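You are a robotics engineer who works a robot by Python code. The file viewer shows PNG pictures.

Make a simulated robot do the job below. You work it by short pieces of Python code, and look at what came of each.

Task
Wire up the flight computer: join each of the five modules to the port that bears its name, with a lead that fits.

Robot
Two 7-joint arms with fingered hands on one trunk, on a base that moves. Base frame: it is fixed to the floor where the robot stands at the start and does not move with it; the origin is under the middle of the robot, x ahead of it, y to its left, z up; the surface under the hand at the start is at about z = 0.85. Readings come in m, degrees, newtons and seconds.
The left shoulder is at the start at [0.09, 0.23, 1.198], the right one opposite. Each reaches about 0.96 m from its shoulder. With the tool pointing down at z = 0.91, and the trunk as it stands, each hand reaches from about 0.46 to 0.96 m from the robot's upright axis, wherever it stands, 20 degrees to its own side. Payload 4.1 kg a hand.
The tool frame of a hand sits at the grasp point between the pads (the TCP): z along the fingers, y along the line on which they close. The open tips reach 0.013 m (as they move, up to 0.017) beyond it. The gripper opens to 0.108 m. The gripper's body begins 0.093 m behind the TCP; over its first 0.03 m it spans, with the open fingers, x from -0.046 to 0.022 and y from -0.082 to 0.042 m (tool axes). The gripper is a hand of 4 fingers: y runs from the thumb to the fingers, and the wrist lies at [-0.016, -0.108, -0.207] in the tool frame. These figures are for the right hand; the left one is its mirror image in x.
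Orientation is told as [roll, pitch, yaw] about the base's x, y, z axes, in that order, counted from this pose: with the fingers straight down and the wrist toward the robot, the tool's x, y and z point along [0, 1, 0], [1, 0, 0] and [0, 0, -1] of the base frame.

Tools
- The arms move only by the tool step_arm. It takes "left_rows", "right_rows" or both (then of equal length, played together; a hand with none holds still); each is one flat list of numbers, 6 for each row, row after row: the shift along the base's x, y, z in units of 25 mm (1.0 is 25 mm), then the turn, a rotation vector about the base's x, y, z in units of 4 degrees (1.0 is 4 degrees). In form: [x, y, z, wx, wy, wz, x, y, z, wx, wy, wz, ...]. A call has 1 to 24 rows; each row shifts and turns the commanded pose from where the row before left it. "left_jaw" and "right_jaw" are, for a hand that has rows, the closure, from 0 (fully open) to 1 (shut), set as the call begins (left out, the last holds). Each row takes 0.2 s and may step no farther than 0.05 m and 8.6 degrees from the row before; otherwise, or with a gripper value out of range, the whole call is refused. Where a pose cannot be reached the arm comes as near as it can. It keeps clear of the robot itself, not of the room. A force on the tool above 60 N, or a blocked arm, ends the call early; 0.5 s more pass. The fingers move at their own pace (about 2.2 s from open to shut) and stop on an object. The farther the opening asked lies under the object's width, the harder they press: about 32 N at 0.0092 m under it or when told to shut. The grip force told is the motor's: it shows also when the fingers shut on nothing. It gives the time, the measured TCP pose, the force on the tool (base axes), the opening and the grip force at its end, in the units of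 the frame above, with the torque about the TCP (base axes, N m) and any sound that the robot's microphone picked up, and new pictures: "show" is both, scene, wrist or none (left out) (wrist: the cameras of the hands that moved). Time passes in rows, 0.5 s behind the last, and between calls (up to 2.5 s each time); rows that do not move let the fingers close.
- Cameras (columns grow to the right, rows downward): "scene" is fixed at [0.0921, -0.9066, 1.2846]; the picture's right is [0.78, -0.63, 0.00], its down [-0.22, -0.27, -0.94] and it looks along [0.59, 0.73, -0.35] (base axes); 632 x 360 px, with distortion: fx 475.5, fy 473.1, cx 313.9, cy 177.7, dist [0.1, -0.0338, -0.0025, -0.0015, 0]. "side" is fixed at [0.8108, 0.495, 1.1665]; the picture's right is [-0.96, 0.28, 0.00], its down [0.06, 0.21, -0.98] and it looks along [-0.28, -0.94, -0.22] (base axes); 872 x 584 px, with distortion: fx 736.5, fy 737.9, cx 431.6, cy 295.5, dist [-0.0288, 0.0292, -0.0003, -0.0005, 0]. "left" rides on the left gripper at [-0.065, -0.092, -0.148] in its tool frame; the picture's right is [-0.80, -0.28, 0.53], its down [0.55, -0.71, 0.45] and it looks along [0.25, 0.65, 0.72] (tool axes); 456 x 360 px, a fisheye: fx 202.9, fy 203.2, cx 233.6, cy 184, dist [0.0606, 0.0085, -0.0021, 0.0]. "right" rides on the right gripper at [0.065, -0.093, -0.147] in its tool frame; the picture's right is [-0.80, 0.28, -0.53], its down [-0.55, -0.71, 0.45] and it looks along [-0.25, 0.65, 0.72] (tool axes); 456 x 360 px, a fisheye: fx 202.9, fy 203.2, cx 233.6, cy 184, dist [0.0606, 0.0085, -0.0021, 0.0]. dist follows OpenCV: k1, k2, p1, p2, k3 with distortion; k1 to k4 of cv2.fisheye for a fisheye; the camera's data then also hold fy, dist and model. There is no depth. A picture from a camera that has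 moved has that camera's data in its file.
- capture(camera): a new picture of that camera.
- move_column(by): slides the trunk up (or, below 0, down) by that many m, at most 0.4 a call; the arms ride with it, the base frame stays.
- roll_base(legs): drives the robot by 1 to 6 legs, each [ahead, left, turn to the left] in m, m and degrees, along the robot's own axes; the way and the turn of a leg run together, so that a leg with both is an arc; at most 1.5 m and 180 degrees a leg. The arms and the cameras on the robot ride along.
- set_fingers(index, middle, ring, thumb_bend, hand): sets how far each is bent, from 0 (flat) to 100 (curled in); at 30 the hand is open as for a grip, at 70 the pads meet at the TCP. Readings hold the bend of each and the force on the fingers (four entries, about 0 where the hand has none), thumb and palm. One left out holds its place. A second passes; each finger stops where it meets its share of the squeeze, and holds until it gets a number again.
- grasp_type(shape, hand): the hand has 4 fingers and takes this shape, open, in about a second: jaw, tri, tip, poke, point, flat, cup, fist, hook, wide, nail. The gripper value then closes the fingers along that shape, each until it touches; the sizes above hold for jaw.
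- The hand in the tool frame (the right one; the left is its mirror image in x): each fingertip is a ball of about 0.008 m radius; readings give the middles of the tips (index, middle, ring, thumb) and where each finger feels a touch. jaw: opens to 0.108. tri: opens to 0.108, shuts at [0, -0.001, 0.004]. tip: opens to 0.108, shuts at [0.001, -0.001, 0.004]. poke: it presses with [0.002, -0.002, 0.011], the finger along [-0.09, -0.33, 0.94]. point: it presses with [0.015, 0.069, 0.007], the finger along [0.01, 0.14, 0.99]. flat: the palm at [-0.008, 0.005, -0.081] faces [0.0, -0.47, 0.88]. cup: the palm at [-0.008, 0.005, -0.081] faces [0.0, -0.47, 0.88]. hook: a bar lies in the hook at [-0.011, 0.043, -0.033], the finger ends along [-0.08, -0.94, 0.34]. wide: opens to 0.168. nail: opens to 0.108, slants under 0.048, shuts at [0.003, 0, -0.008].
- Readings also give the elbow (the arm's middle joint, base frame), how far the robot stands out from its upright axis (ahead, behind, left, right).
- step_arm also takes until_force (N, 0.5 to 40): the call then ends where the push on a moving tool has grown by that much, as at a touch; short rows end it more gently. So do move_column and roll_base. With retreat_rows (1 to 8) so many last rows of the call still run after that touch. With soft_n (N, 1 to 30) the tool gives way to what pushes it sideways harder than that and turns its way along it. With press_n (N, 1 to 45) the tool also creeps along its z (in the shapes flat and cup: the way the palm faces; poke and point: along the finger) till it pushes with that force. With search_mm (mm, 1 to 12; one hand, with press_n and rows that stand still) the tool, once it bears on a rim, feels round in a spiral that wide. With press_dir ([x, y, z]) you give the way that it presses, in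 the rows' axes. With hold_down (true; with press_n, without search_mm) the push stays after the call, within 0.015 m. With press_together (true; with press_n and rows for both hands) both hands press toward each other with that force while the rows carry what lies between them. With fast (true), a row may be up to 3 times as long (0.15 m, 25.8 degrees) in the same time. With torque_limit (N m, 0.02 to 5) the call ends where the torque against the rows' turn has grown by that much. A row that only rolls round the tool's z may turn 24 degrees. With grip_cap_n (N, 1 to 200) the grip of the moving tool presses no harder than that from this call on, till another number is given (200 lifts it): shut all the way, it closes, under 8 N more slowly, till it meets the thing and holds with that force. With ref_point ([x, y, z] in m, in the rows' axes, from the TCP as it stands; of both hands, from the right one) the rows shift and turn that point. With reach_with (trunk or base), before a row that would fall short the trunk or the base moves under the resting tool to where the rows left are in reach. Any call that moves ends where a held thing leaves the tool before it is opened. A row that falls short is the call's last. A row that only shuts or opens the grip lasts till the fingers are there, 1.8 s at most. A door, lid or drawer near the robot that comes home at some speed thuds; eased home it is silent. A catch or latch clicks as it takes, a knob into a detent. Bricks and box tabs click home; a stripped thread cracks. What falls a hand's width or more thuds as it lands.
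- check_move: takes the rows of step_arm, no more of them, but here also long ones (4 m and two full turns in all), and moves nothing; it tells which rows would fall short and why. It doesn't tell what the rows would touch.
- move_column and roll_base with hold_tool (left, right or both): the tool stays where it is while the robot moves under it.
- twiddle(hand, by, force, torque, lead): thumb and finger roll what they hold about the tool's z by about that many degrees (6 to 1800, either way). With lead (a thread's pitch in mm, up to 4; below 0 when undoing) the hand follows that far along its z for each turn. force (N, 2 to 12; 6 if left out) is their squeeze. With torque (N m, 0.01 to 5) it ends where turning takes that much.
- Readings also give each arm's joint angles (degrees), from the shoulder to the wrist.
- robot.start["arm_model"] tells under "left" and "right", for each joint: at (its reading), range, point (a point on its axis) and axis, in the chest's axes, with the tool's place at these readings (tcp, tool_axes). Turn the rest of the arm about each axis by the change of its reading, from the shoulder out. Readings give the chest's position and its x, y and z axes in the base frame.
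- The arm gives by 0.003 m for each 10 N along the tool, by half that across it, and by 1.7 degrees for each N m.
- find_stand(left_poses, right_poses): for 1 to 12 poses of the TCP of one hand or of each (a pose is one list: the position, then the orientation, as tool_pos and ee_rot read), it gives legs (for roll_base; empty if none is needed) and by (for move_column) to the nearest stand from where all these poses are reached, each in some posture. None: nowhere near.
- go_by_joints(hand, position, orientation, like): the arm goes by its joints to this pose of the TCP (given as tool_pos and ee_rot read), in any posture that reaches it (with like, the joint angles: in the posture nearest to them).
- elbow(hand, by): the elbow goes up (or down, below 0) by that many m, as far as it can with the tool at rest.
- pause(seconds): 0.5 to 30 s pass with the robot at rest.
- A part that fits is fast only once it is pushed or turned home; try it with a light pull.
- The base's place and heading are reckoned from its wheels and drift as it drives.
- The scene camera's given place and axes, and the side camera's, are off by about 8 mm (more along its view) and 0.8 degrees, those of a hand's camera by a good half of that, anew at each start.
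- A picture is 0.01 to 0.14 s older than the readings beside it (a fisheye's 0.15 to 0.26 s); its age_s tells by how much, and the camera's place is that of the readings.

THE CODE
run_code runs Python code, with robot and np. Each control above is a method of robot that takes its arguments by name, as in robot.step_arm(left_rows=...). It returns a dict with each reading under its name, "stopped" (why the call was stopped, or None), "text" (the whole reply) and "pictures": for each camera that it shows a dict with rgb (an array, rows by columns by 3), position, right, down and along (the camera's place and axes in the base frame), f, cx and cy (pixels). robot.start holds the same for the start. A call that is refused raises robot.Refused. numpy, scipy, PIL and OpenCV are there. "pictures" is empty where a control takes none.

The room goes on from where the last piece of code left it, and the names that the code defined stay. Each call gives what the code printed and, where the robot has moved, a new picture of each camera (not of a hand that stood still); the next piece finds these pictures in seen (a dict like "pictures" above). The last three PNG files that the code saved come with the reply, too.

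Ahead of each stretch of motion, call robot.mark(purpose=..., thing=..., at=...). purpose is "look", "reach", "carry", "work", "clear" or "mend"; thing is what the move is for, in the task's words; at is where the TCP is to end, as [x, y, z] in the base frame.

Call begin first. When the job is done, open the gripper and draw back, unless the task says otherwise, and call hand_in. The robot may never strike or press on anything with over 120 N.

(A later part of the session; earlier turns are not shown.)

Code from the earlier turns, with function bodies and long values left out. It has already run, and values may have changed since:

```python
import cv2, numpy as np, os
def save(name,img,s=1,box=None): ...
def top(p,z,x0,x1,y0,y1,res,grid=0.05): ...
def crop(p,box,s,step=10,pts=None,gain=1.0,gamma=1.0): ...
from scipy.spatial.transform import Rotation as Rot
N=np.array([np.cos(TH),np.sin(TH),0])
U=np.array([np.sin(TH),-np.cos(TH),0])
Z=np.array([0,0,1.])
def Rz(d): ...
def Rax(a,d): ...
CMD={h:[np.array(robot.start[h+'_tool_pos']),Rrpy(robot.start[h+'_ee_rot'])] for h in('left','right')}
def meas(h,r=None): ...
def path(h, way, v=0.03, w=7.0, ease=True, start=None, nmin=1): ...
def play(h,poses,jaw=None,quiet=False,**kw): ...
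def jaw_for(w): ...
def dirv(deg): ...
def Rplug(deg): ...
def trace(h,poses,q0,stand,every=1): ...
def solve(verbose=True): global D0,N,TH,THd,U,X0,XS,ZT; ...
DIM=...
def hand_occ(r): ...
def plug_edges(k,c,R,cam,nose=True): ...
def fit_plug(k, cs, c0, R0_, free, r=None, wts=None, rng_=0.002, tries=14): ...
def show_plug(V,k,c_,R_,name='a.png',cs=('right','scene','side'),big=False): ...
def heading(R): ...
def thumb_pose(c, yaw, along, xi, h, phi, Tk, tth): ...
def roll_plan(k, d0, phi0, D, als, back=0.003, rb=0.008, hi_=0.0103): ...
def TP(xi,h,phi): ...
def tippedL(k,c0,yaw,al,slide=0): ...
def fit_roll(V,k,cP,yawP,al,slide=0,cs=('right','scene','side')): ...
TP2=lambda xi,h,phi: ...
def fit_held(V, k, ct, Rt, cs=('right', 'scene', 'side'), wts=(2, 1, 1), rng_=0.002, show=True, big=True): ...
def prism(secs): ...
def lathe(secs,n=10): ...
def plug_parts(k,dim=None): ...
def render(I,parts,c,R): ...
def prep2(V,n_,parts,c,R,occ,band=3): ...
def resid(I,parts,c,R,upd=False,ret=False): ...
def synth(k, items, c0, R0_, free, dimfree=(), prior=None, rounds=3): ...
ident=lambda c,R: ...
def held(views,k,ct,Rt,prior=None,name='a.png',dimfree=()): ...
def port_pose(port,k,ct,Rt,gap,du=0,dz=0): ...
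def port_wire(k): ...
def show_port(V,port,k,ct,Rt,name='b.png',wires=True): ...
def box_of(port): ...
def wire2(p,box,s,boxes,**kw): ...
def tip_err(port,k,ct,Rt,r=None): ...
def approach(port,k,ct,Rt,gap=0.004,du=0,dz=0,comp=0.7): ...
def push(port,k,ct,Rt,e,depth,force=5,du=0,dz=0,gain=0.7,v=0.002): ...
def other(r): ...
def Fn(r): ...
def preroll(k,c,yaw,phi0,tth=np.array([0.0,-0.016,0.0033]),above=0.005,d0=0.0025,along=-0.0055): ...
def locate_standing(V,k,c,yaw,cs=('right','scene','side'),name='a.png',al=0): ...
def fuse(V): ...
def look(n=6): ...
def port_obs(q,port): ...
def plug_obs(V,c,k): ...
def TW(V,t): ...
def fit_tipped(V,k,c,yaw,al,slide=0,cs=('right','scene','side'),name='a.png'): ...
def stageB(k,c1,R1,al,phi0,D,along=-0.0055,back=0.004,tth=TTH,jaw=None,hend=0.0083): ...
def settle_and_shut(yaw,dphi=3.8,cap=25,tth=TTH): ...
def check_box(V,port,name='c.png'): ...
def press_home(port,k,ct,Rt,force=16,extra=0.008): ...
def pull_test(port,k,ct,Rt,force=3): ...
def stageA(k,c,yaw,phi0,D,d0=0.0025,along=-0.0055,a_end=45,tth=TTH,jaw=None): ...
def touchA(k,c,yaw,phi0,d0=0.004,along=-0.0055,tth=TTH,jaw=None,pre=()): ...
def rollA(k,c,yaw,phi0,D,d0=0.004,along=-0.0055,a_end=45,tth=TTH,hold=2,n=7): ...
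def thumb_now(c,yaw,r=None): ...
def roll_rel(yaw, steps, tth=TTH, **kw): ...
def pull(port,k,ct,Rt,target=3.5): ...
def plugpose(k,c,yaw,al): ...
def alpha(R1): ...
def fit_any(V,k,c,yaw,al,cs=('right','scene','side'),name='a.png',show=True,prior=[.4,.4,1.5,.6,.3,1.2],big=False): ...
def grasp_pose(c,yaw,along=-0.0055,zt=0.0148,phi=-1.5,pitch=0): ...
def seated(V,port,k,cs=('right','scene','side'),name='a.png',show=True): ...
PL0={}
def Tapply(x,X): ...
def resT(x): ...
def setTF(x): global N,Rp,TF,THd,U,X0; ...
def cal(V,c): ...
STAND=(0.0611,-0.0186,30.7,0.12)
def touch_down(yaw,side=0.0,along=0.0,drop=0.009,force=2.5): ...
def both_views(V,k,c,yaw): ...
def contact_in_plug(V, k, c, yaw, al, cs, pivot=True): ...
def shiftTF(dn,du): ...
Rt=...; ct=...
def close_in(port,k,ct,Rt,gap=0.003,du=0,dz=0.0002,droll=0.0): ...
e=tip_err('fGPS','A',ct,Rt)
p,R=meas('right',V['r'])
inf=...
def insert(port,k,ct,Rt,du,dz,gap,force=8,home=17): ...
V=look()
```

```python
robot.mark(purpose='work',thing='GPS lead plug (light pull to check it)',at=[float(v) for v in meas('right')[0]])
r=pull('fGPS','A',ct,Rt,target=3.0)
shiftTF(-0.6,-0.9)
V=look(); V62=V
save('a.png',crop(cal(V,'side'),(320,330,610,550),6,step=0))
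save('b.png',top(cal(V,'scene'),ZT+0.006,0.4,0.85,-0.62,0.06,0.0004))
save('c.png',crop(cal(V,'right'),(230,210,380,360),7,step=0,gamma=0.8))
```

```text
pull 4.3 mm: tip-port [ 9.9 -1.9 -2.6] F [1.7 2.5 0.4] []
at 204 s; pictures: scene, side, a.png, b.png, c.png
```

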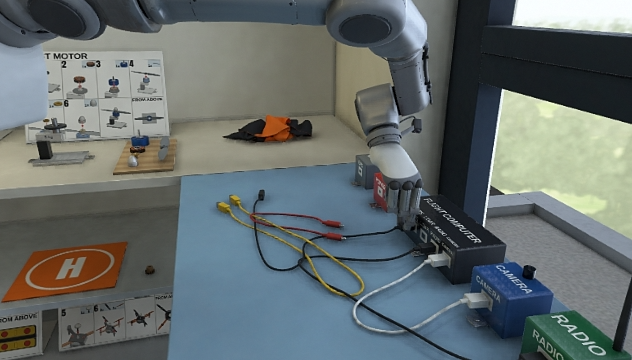

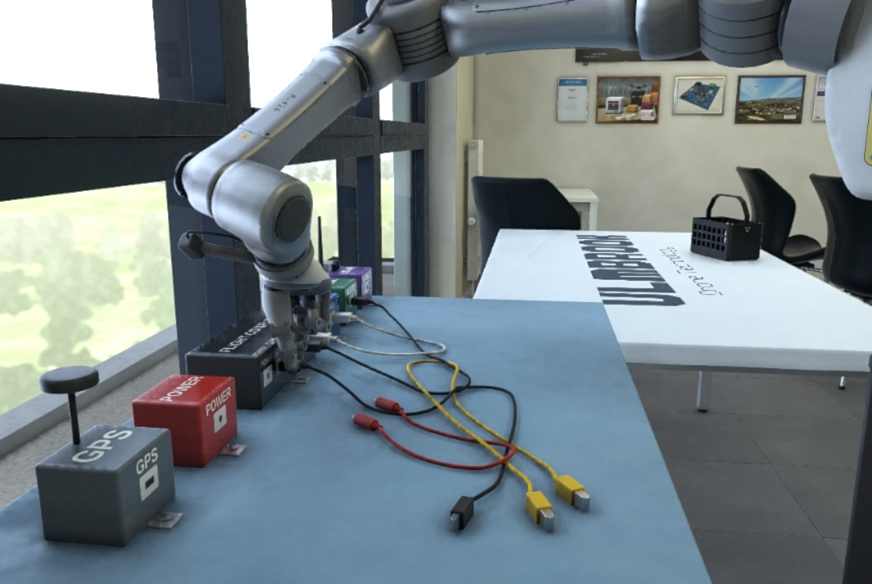

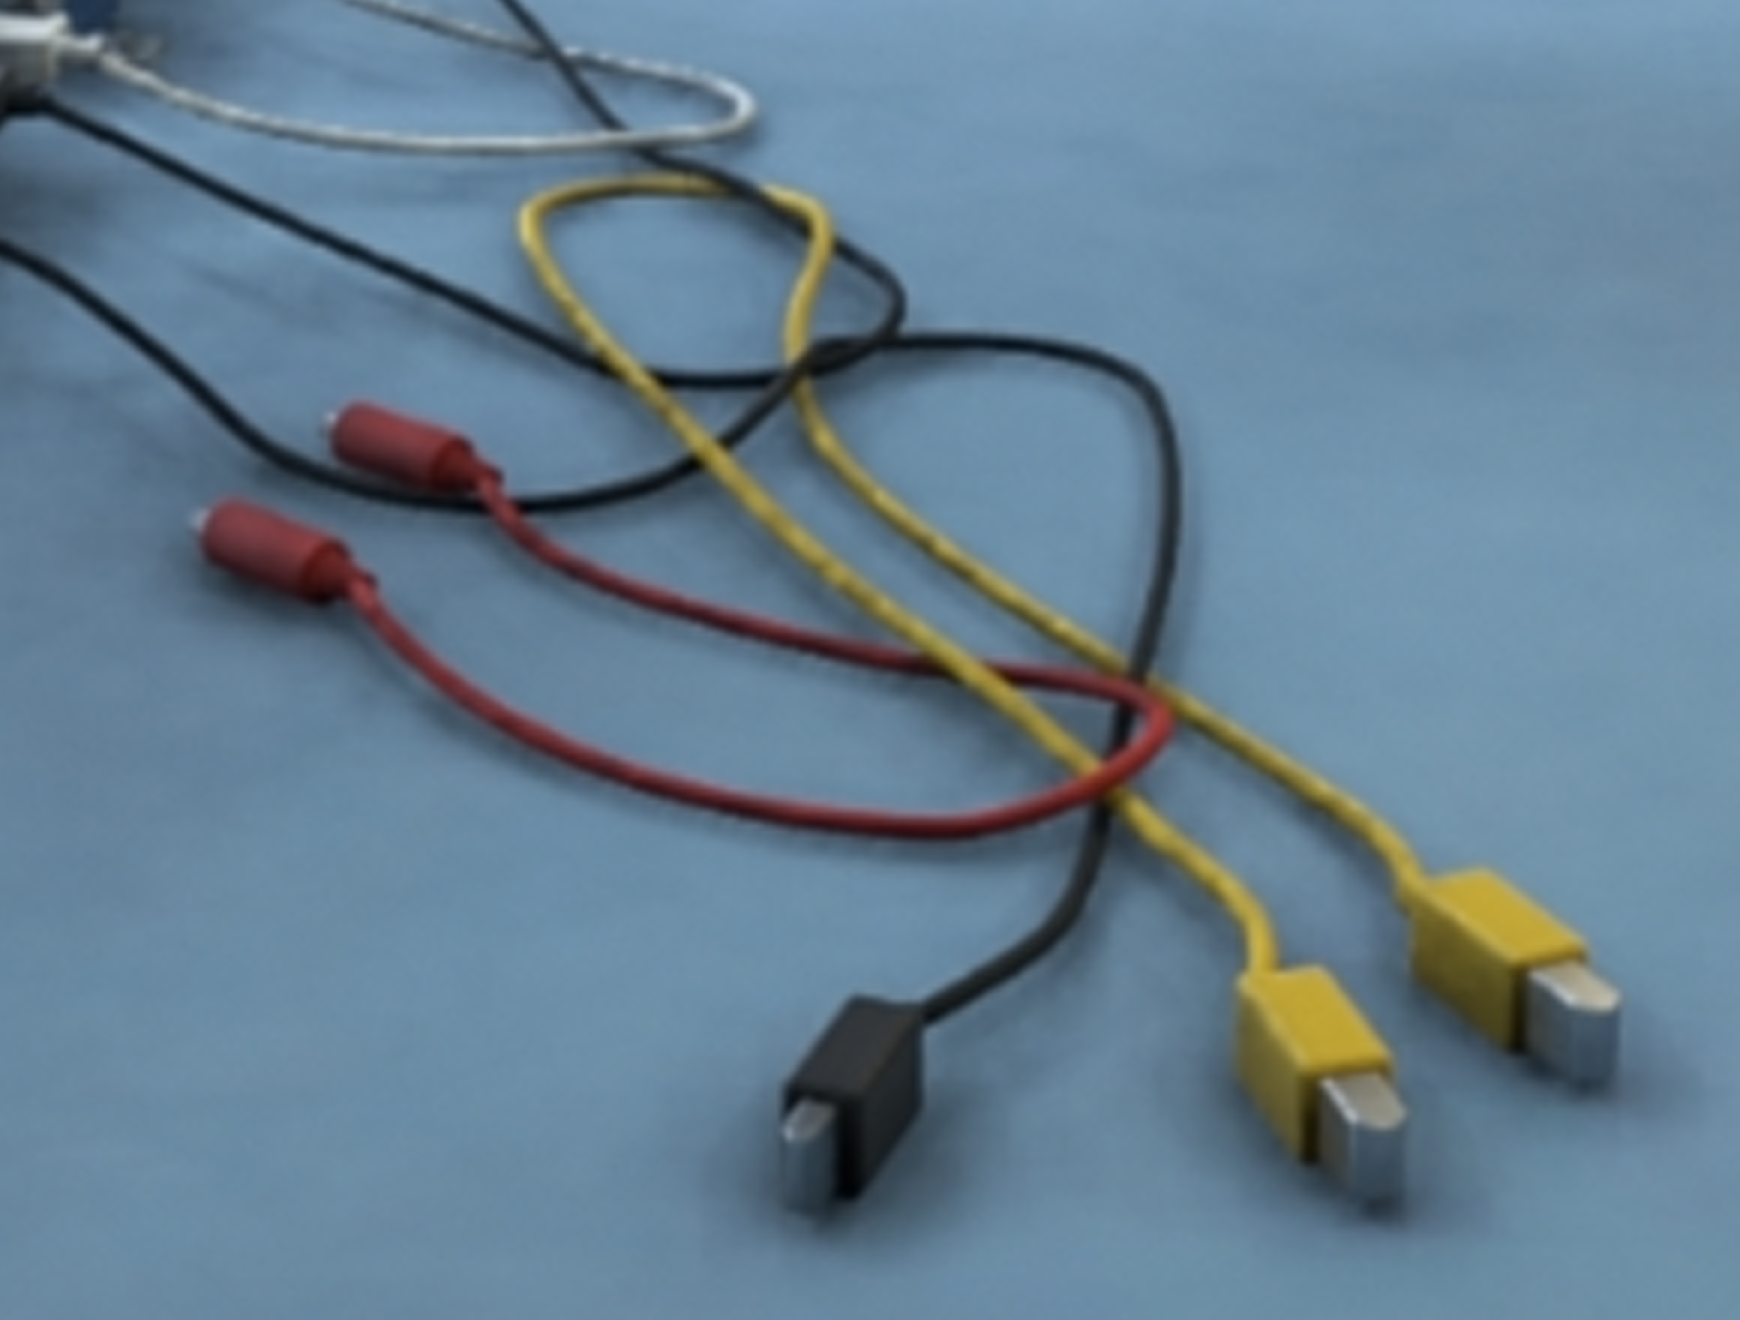

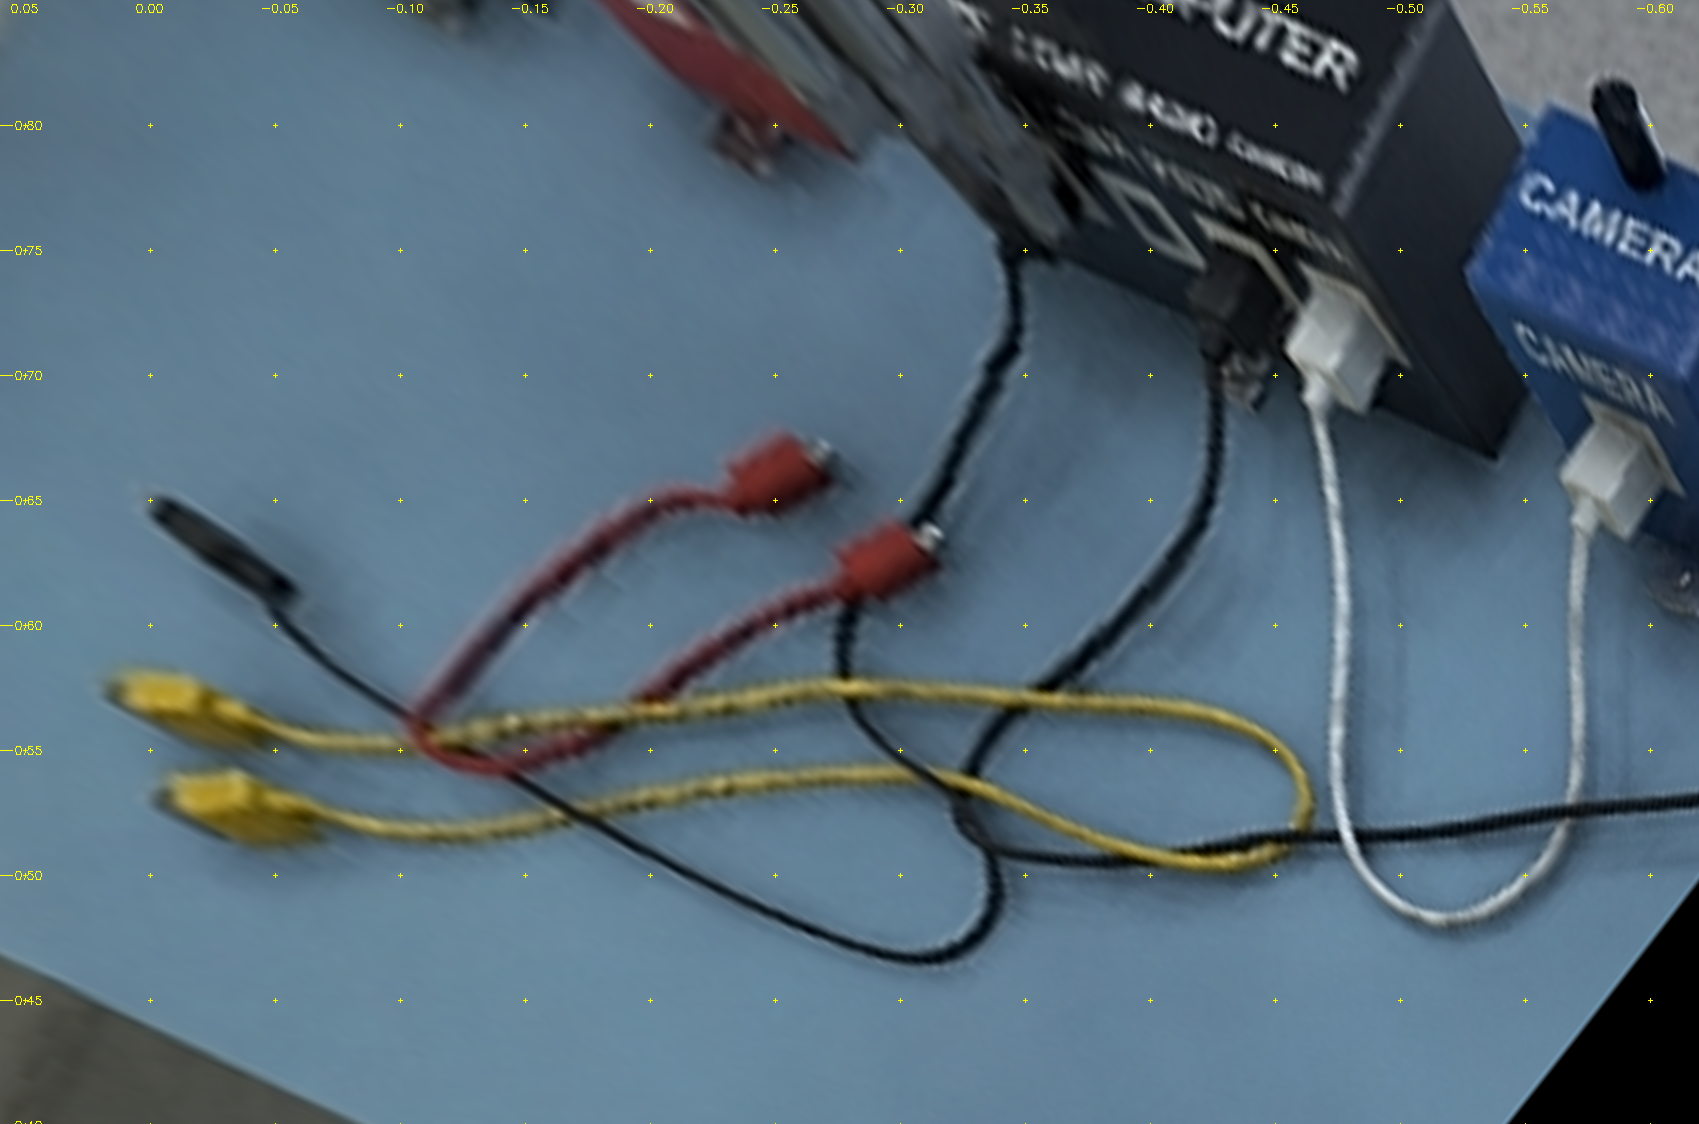

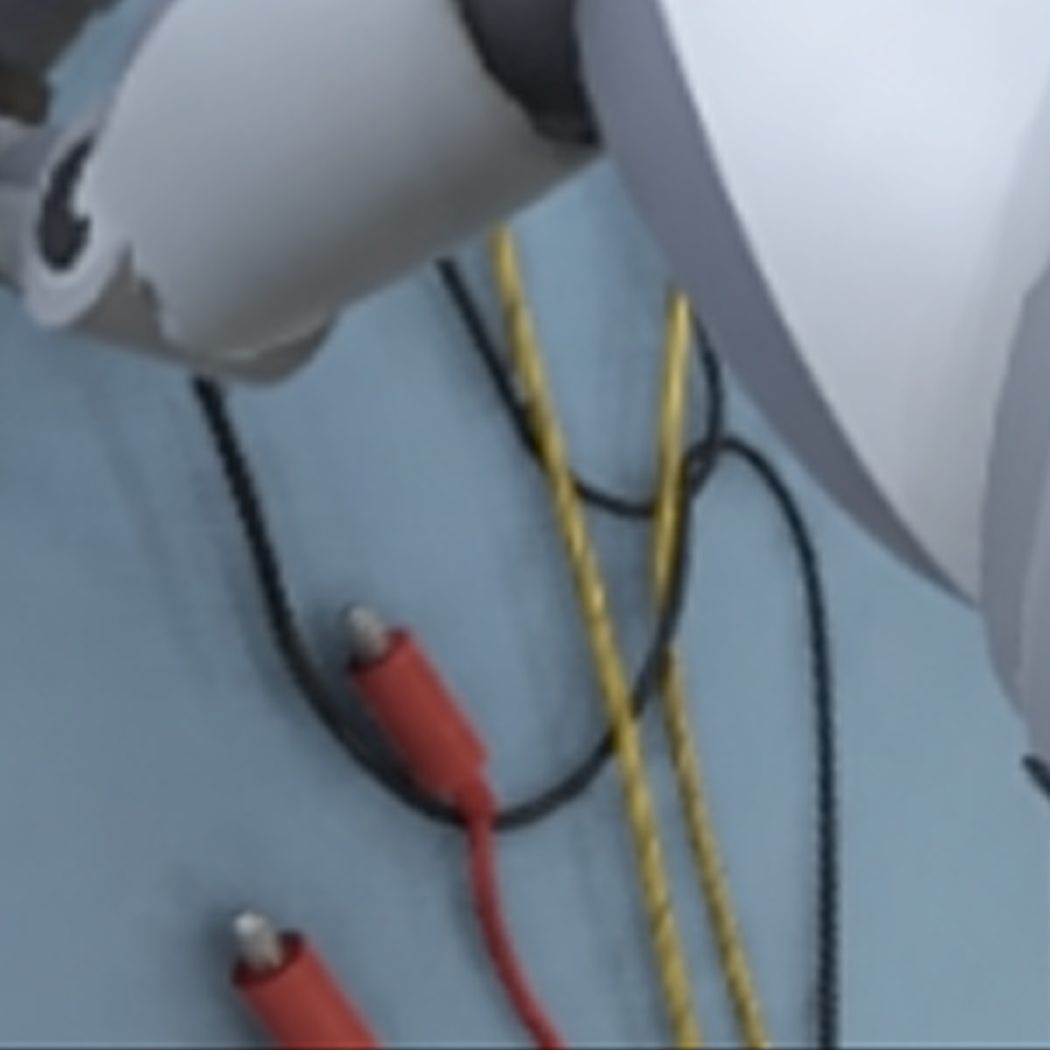

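```python
DIM['Y']=(0.0274,0.0146,0.0132,0.0122,0.0115,0.0083)
cY1,yY1=locate_standing(V,'Y',Tapply(TF,PL0['Y1'][0]),84,cs=('scene','side'))
TT=np.array([0.0,-0.0155,0.0034])
tgt=thumb_pose(cY1,yY1,-0.0045,0.0028-0.0066,0.0146+0.0073+0.0045,14,0.0132,TT)
p,R=CMD['right']; p1=p+N*0.0007+U*0.0008
way=[(p1+Z*0.032-N*0.010,R),(np.array([0.64,-0.16,0.94]),Rax(dirv(40),6)@Rplug(40)),(tgt[0]+Z*0.025,tgt[1])]
ps=path('right',way,v=0.03,w=8,ease=False,start=(p1,R)); ps+=path('right',[tgt],v=0.009,start=ps[-1]); print(len(ps))
q=trace('right',ps+[grasp_pose(cY1+np.array([-0.013,0,0]),yY1,phi=-6)],V['r']['right_joint angles'],STAND,every=4)
robot.mark(purpose='clear',thing='GPS lead plug in the flight computer',at=[float(v) for v in p1+Z*0.032-N*0.01])
r=play('right',[(p1,R)]*2,jaw=jaw_for(0.024),grip_cap_n=4,quiet=True); print(r['right_width'],Fn(r),other(r))
r=play('right',ps[:3],quiet=True) if False else r
robot.mark(purpose='reach',thing='LIDAR lead plug',at=[float(v) for v in tgt[0]])
r=play('right',ps[:-3],quiet=True); print(r['stopped'])
r=play('right',ps[-3:]+[ps[-1]],jaw=jaw_for(0.0138))
V=look(); V63=V
cY1,yY1=locate_standing(V,'Y',cY1,yY1); cs_=both_views(V,'Y',cY1,yY1)
```

```text
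plug [ 0.5639 -0.0217  0.8579] yaw 84.0 [ 0.28 -0.1  -0.01] rms 0.84 | tips (along, toward thumb, height) mm [[-359.4, -190.8, 37.4], [-333.6, -197.6, 37.1]]
20
0 [ 0.709 -0.381  0.92 ] [   0.   -4. -115.] [ 52.  89. -85.  83. -99.  92. -26.] e0 m23 elbow [ 0.26 -0.62  1.32]
4 [ 0.676 -0.277  0.931] [ -1.   1. -85.] [  60.   89.  -89.  106. -110.   89.  -30.] e0 m26 elbow [ 0.28 -0.61  1.34]
8 [ 0.643 -0.17   0.939] [ -0.   6. -53.] [  67.   84.  -90.  120. -120.   86.  -38.] e0 m24 elbow [ 0.31 -0.6   1.34]
12 [ 0.599 -0.075  0.915] [ -1.  11. -22.] [  68.   75.  -92.  125. -127.   79.  -53.] e0 m19 elbow [ 0.36 -0.57  1.31]
16 [ 0.576 -0.028  0.891] [ 0. 14. -6.] [  67.   69.  -91.  124. -130.   75.  -63.] e0 m20 elbow [ 0.39 -0.55  1.29]
20 [ 0.55  -0.027  0.865] [ 0. -6. -6.] [  65.   54. -100.  132. -153.  100.  -41.] e0 m11 elbow [ 0.44 -0.49  1.23]
0.0206 [ 0.6 -0.4  0.9] []
None
t 209.5 stopped None | pos [0.578, -0.0286, 0.878] nu [ 0.5351 -0.2203  0.878 ] rot [0.6, 14.1, -6.0] | err mm [ 1.6 -1.1  1.4]
   F [0.1, 0.1, -0.3] T [-0.01, 0.02, -0.02] w 0.0123 grip 0.1 ff [0.1, 0.0, 0.0, 0.0, 0.1, 0.0] tips [[0.0003, 0.0139, 0.0049], [-0.0086, -0.0041, -0.0513], [-0.0271, -0.0084, -0.0596], [-0.0002, -0.0146, 0.0031]] q [54.9, 68.2, -78.8, 124.2, -134.2, 79.5, -67.2]
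   extra {"right joints allow a turn about the tool's z of": [280.0, -60.0]}
plug [ 0.5638 -0.0215  0.8579] yaw 84.3 [-0.03  0.14  0.13] rms 0.87 | tips (along, toward thumb, height) mm [[-5.8, -27.0, 19.4], [-6.1, 0.2, 28.1]]
('right',) [ 0.5638 -0.0215  0.8579] yaw 84.8 rms 0.97 [[-5.8, -27.0, 19.4], [-6.1, 0.2, 28.1]]
('scene', 'side') [ 0.5639 -0.0214  0.8579] yaw 84.1 rms 1.20 [[-5.9, -27.0, 19.4], [-6.2, 0.2, 28.1]]
at 209 s; pictures: scene, right, side, a.png
```

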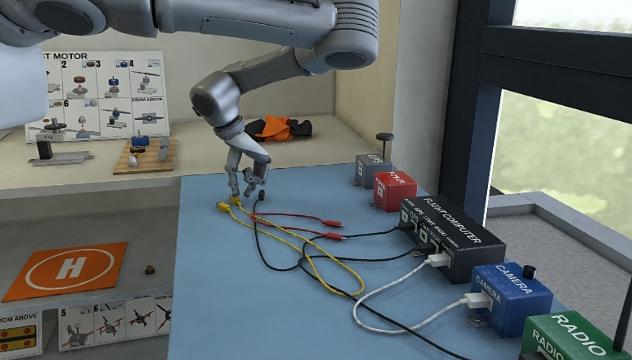

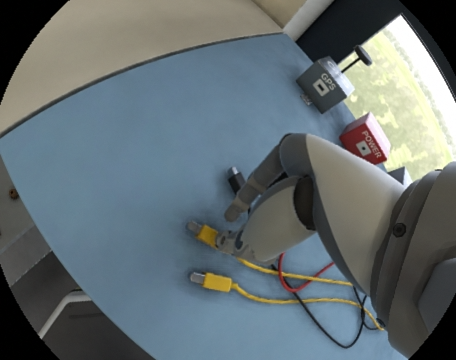

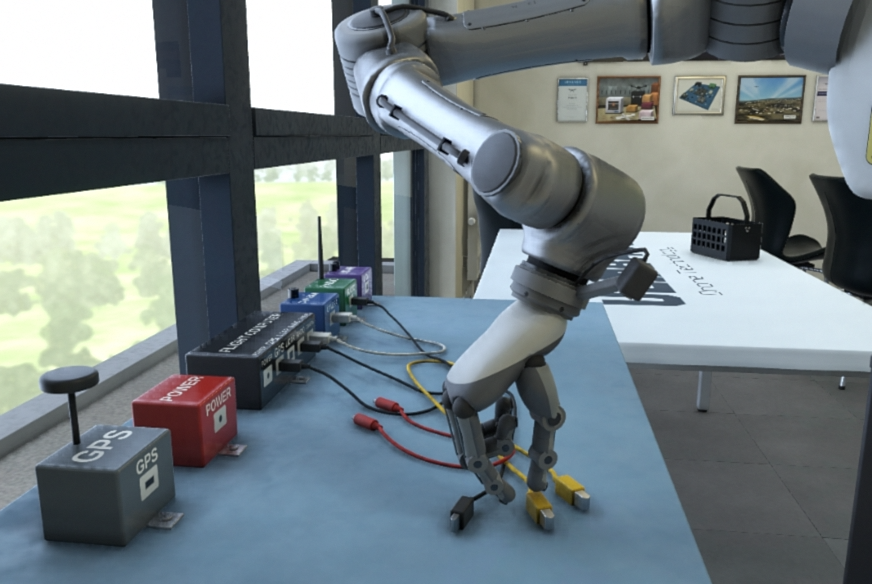

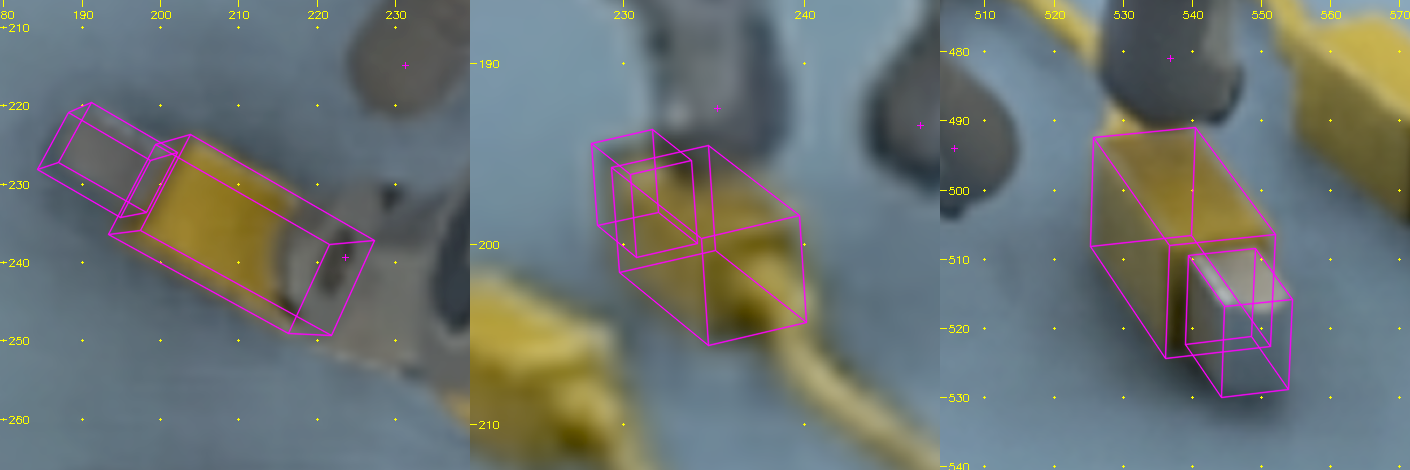

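```python
robot.mark(purpose='work',thing='LIDAR lead plug (roll it flat to grip it)',at=[float(v) for v in cY1+np.cross(Z,dirv(yY1))*0.011+Z*0.007])
p,R=CMD['right']; a=dirv(yY1); s_=np.cross(Z,a); p1=p+s_*0.0021+a*0.0012-Z*0.003
r=play('right',[(p+(p1-p)*0.6,R),(p1,R)]+path('right',[(p1-Z*0.009,R)],v=0.0015,start=(p1,R),ease=False),until_force=3,quiet=True); CMD['right'][1]=R
print('touch:',bool(r['stopped']),'F',r['right_contact_force'],r['right_finger forces'],r.get('right_touch'),r['right_fingertips'][0],r['right_fingertips'][3])
V=look(); V64=V
cY1,yY1=locate_standing(V,'Y',cY1,yY1); cs_=both_views(V,'Y',cY1,yY1)
```

```text
touch: True F [-0.5, 0.6, 1.9] [0.0, 0.1, 0.0, 0.0, 2.3, 0.1] [None, None, None, [-0.0008, -0.0165, 0.0115]] [0.0, 0.0142, 0.0044] [0.0002, -0.0163, 0.0027]
plug [ 0.5644 -0.0211  0.8579] yaw 83.9 [ 0.57  0.41 -0.14] rms 0.85 | tips (along, toward thumb, height) mm [[-5.2, -26.4, 13.5], [-5.1, 2.8, 22.6]]
('right',) [ 0.5646 -0.0213  0.8579] yaw 84.5 rms 0.91 [[-5.1, -26.1, 13.5], [-5.0, 3.1, 22.6]]
('scene', 'side') [ 0.5644 -0.0211  0.8579] yaw 83.9 rms 1.23 [[-5.2, -26.4, 13.5], [-5.1, 2.8, 22.6]]
at 211 s; pictures: scene, right, side, a.png
```

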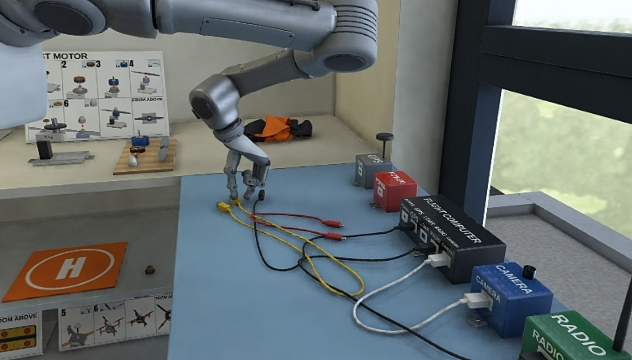

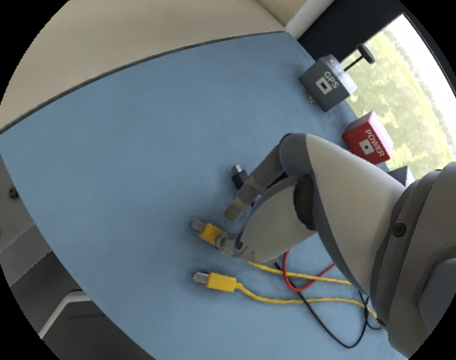

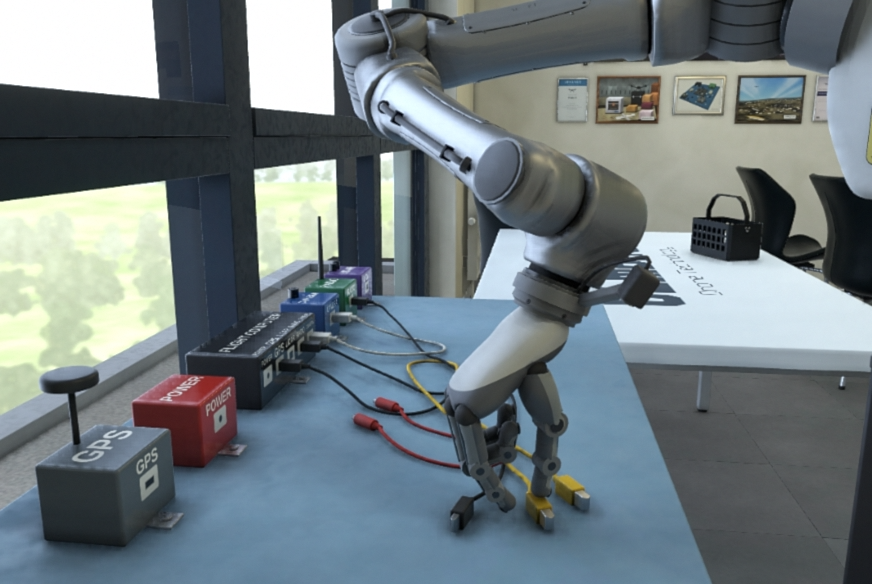

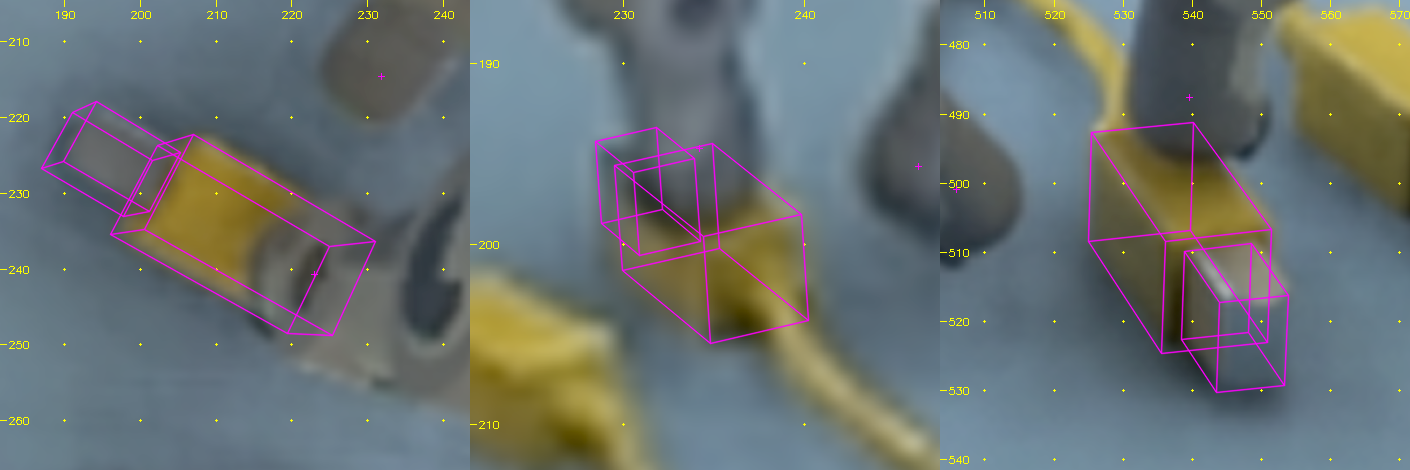

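```python
r=roll_rel(yY1,[(0.0001,-0.0004,0),(0.0012,-0.0005,0.3),(0.0028,-0.0005,0.6),(0.0044,-0.0004,0.9),(0.006,-0.0004,1.0)],press_n=4.8,press_dir=[0,0,-1])
V=look(); V65=V
print(thumb_now(cY1,yY1))
c1,R1,al=fit_tipped(V,'Y',cY1,yY1,18,name='b.png')
contact_in_plug(V,'Y',cY1,yY1,al,('right','scene','side'));
```

```text
F [-0.1, -1.1, 2.5] [0.0, 0.0, 0.0, 0.0, 2.7, 0.1] [None, None, None, [0.0002, -0.0123, 0.009]] [0.0, 0.0142, 0.0044] [0.0003, -0.015, 0.0031] [0.8, 15.2, -6.0] None []
[[-4.7, -19.1, 13.3], [-4.5, 8.7, 22.1]]
centre [ 0.5603 -0.021   0.8596] h 9.0 yaw 84.5 alpha 21.5 pitch(up) -0.3 rms 0.86 tips in plug frame [[-4.7, -4.5, 23.1], [-4.2, 14.0, 0.4]]
('right', 'scene', 'side') alpha 22.3 yaw 84.7 tips [[-5.1, -5.0, 22.9], [-4.5, 13.7, 0.5]] contact [-4.5  7.4 -1. ] rms 0.85
at 213 s; pictures: scene, right, side, b.png
```

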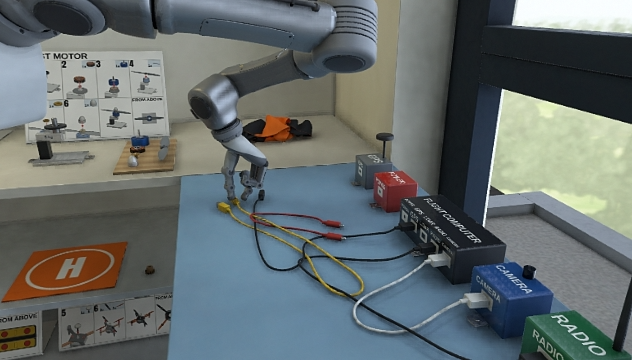

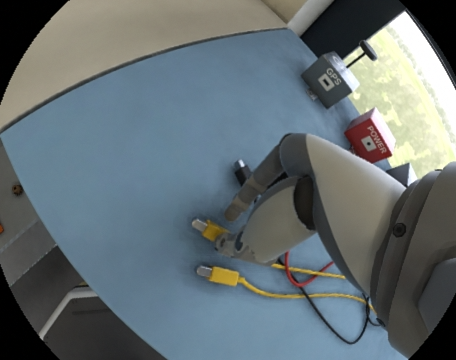

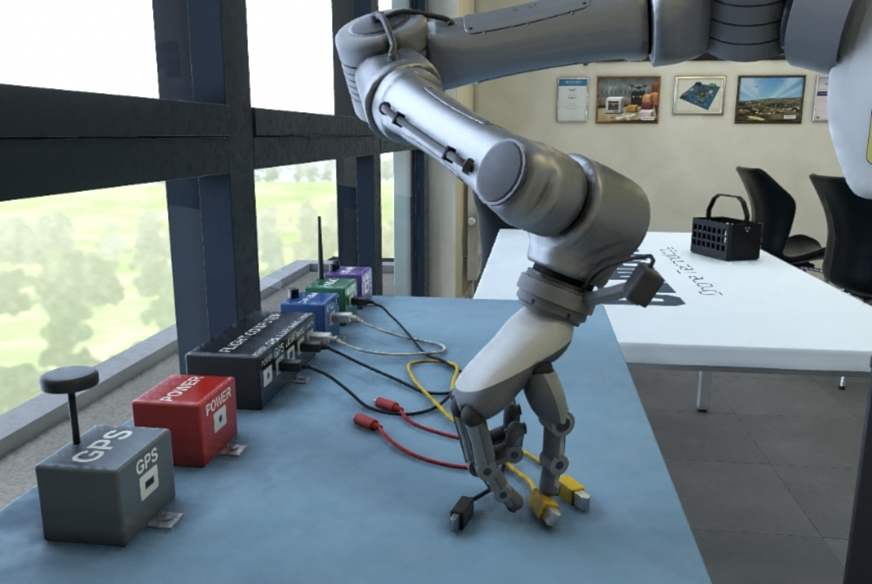

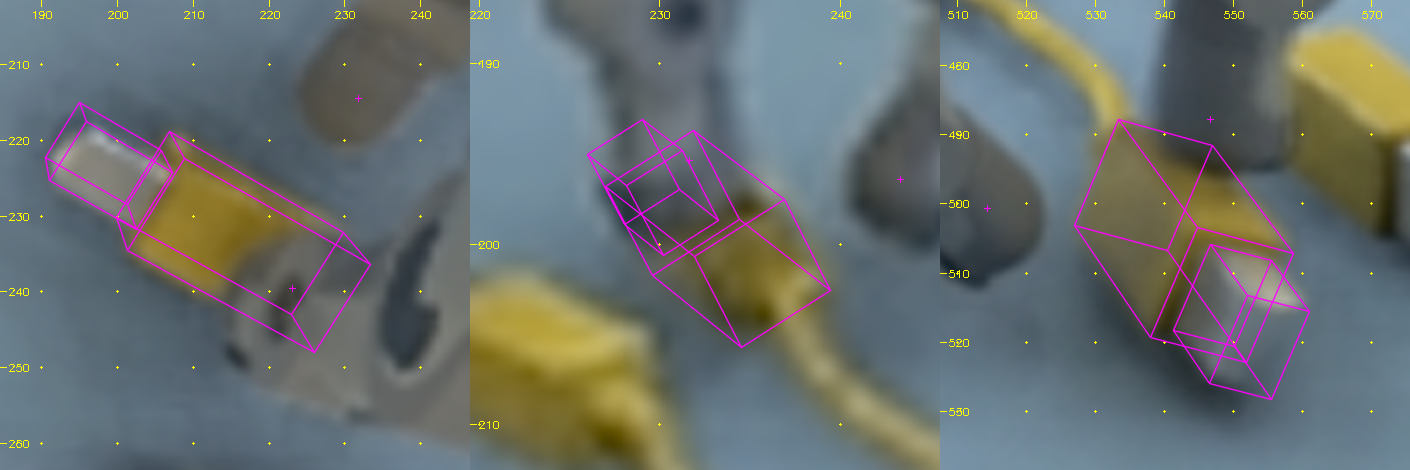

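```python
r=roll_rel(yY1,[(0.0015,-0.0002,-0.9),(0.003,-0.0004,-1.8),(0.0045,-0.0007,-2.7),(0.006,-0.0011,-3.6),(0.0072,-0.0016,-4.4)],press_n=5,press_dir=[0,0,-1])
V=look(); V66=V
print(thumb_now(cY1,yY1))
c1,R1,al=fit_tipped(V,'Y',cY1,yY1,44,name='b.png')
contact_in_plug(V,'Y',cY1,yY1,al,('right','scene','side'));
```

```text
F [-0.6, -1.4, 4.5] [0.0, 0.1, 0.0, 0.0, 3.6, 0.0] [None, None, None, [-0.0001, -0.0104, 0.0057]] [0.0, 0.0142, 0.0044] [0.0002, -0.0161, 0.0029] [0.7, 10.9, -6.2] None []
[[-5.0, -12.9, 14.5], [-4.8, 16.6, 21.7]]
centre [ 0.5578 -0.0205  0.8616] h 10.9 yaw 85.6 alpha 37.9 pitch(up) -0.4 rms 0.87 tips in plug frame [[-5.5, -9.0, 17.4], [-4.5, 14.8, -1.4]]
('right', 'scene', 'side') alpha 36.9 yaw 85.4 tips [[-5.1, -7.8, 18.2], [-4.1, 15.7, -1.0]] contact [-4.5  9.6  0.8] rms 0.89
at 215 s; pictures: scene, right, side, b.png
```

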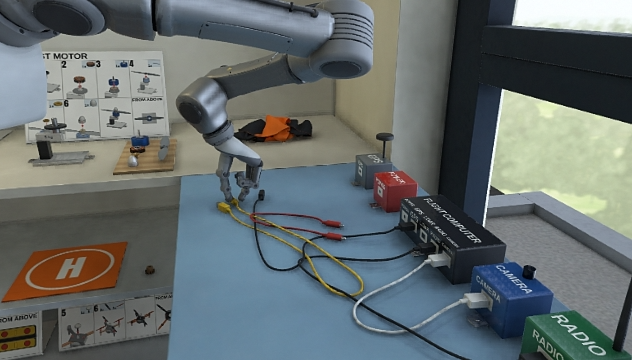

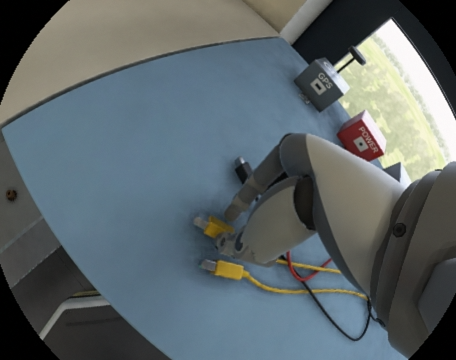

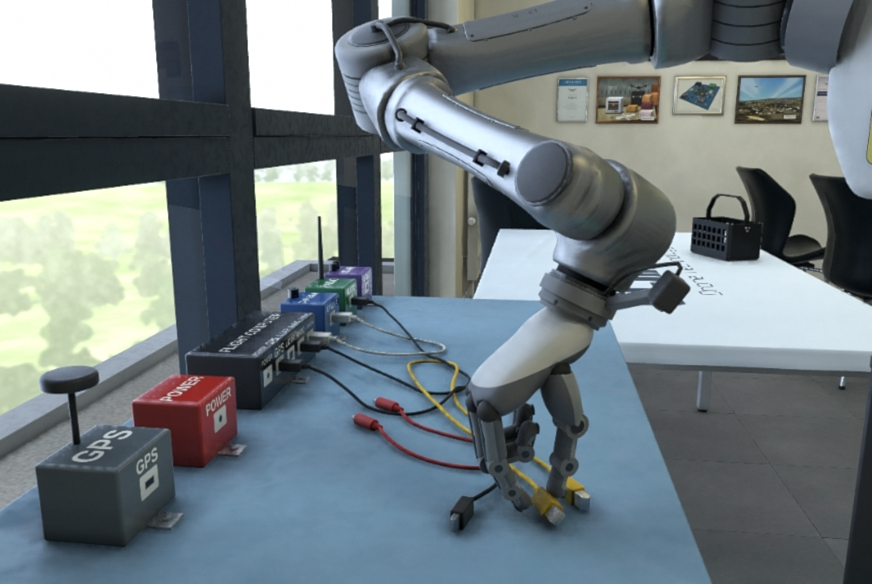

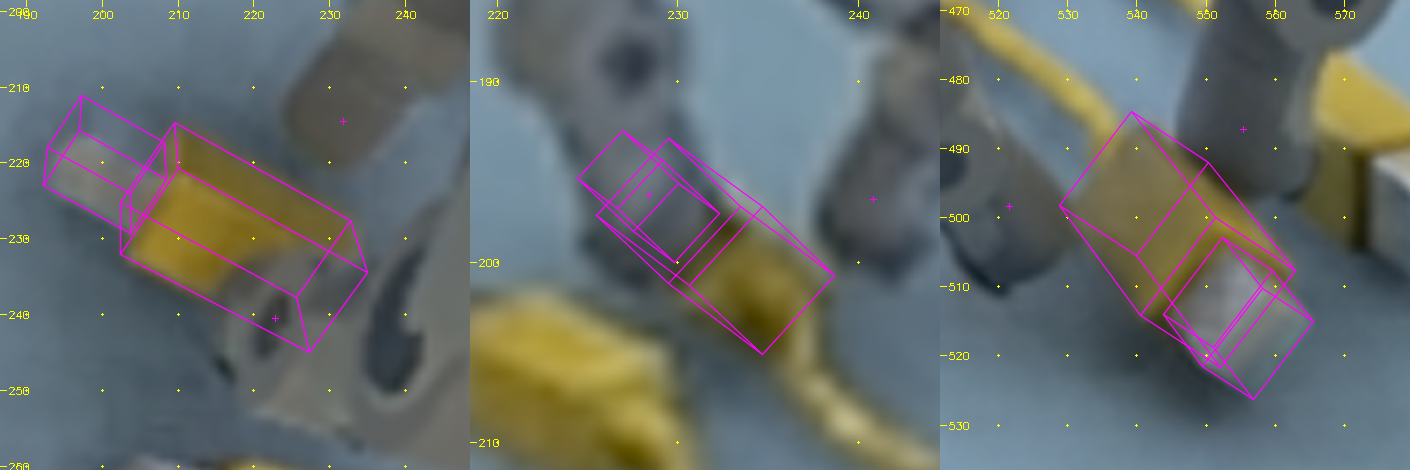

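```python
c1b=c1.copy(); c1b[2]-=0.0008
cQ,yq=stageB('Y',c1b,R1,al,10.9,0.0302,along=-0.0045,back=0.0035)
V=look(); V67=V
c2,R2,al2=fit_any(V,'Y',cQ+np.cross(Z,dirv(yq))*0.011,yq,85)
```

```text
d now 5.3 now minus plan [-1.  -0.2  0. ] off [-0.5  0.1 -1.2]
[[11.6, 20.4, 10.9], [12.9, 19.5, 10.9], [14.3, 18.5, 10.9], [15.6, 17.3, 10.9], [16.9, 15.5, 7.5], [18.1, 13.3, 3.3], [19.1, 10.9, -1.4], [19.1, 8.3, -6.0]]
t 217.0 stopped None | pos [0.553, -0.0245, 0.8642] nu [ 0.5108 -0.2134  0.8642] rot [0.9, -6.0, -4.1] | err mm [-0.8  0.9 -1.1]
   F [-0.1, -1.0, 5.8] T [0.05, 0.07, 0.02] w 0.0145 grip 0.0 ff [1.2, 0.1, 0.1, 0.0, 6.6, 0.0] tips [[0.0001, 0.0145, 0.0048], [-0.0086, -0.0041, -0.0513], [-0.0271, -0.0084, -0.0596], [-0.0001, -0.0141, 0.0028]] q [52.8, 56.9, -86.7, 134.4, -160.5, 103.5, -53.1]
   extra {'right_touch': [[-0.0005, 0.0094, 0.0047], None, None, [0.003, -0.0158, 0.0106]], "right joints allow a turn about the tool's z of": [320.0, -10.0]}
[[-0.0005, 0.0094, 0.0047], None, None, [0.003, -0.0158, 0.0106]]
centre [ 0.5549 -0.0194  0.8575] h 6.9 (on table 6.8) yaw 85.4 alpha 91.7 pitch -1.0 rms 0.85 tips in plug [[-5.3, -13.6, 3.2], [-5.8, 15.0, 3.0]]
at 217 s; pictures: scene, right, side, a.png
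```

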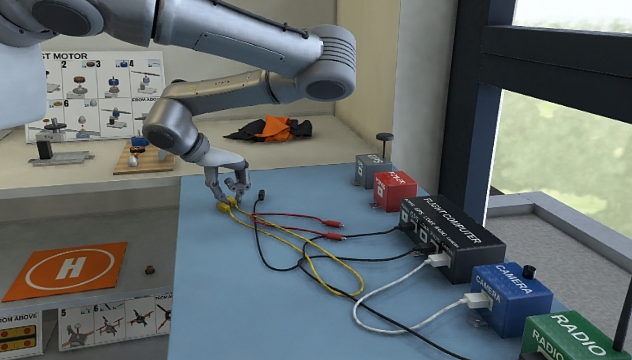

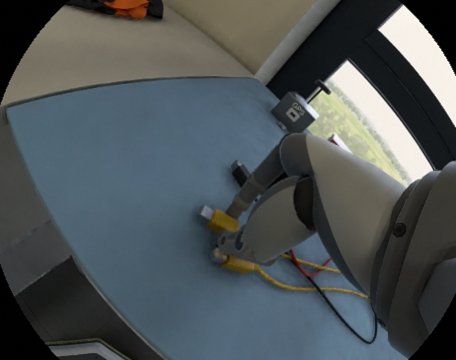

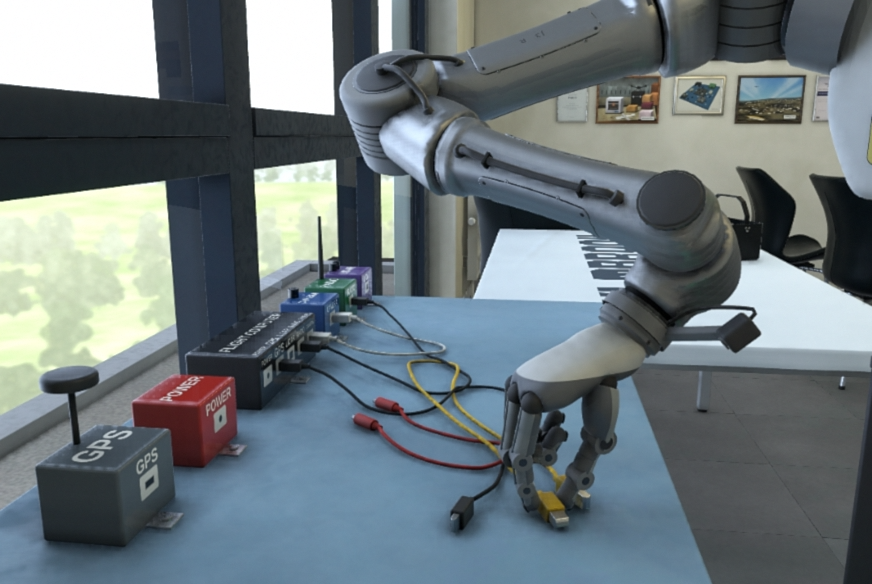

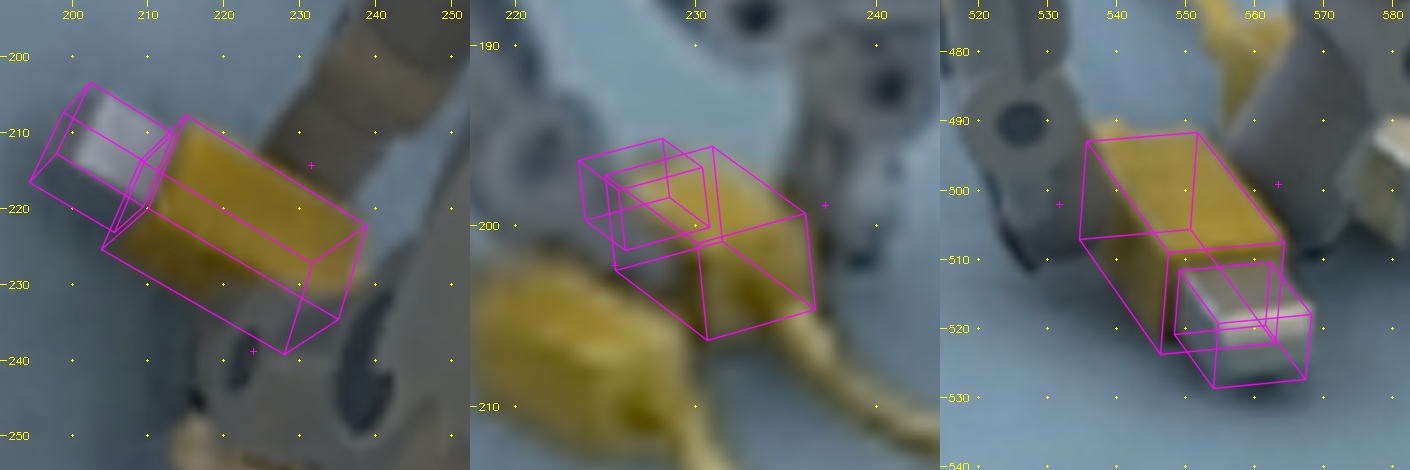

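```python
robot.mark(purpose='reach',thing='LIDAR lead plug',at=[float(v) for v in CMD['right'][0]])
r=settle_and_shut(yq,dphi=2.2)
V=look(); V68=V
ct,Rt=held([(V,('right','scene','side'))],'Y',np.array([0.0055,0,0.0068]),Rot.from_euler('xyz',[3,0,0],degrees=True).as_matrix())
ok=0.007<r['right_width']<0.014 and r['right_finger forces'][0]>15
g0=port_pose('fLID','Y',ct,Rt,0.022,du=-0.02,dz=0.028); g1=port_pose('fLID','Y',ct,Rt,0.016,du=-0.001,dz=0.012); g2=port_pose('fLID','Y',ct,Rt,0.006,dz=0.0008)
p,R=CMD['right']
way=[(p+Z*0.036+np.array([0.012,-0.004,0]),Rax(dirv(75),3)@Rz(-10)@R),(np.array([0.64,-0.115,0.912]),Rplug(32)),(np.array([0.69,-0.25,0.912]),Rplug(-15)),g0,g1]
ps=path('right',way,v=0.026,w=7.5,ease=False); ps+=path('right',[g2],v=0.007,start=ps[-1],ease=False); ps.append(ps[-1]); print(len(ps),ok)
if ok and len(ps)<=24:
    robot.mark(purpose='carry',thing='LIDAR lead plug to the flight computer LIDAR port',at=[float(v) for v in g2[0]])
    r=play('right',ps)
    V=look(); V69=V
    ct,Rt=held([(V,('right','scene','side'))],'Y',ct,Rt)
    show_port(V,'fLID','Y',ct,Rt); check_box(V,'fLID')
```

```text
settled F [1.1, -0.8, 9.1] [1.9, 0.0, 0.1, 0.0, 10.9, 0.0] [[-0.0005, 0.0091, 0.0044], None, None, [0.0031, -0.0163, 0.011]]
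shut 0.0104 25.1 [23.6, 0.0, 0.1, 0.1, 28.4, 0.0] [[0.0021, 0.0083, 0.0042], None, None, [0.002, -0.0083, 0.0038]]
in tool: centre [5.7 0.7 6.8] rot xyz [ 3.4 -0.5 -2.8] tip [31.6 -0.6  7. ] sd [0.1  0.12 0.1  0.17 0.09 0.12] rms 0.86 
25 True
at 219 s; pictures: scene, right, side, a.png
```

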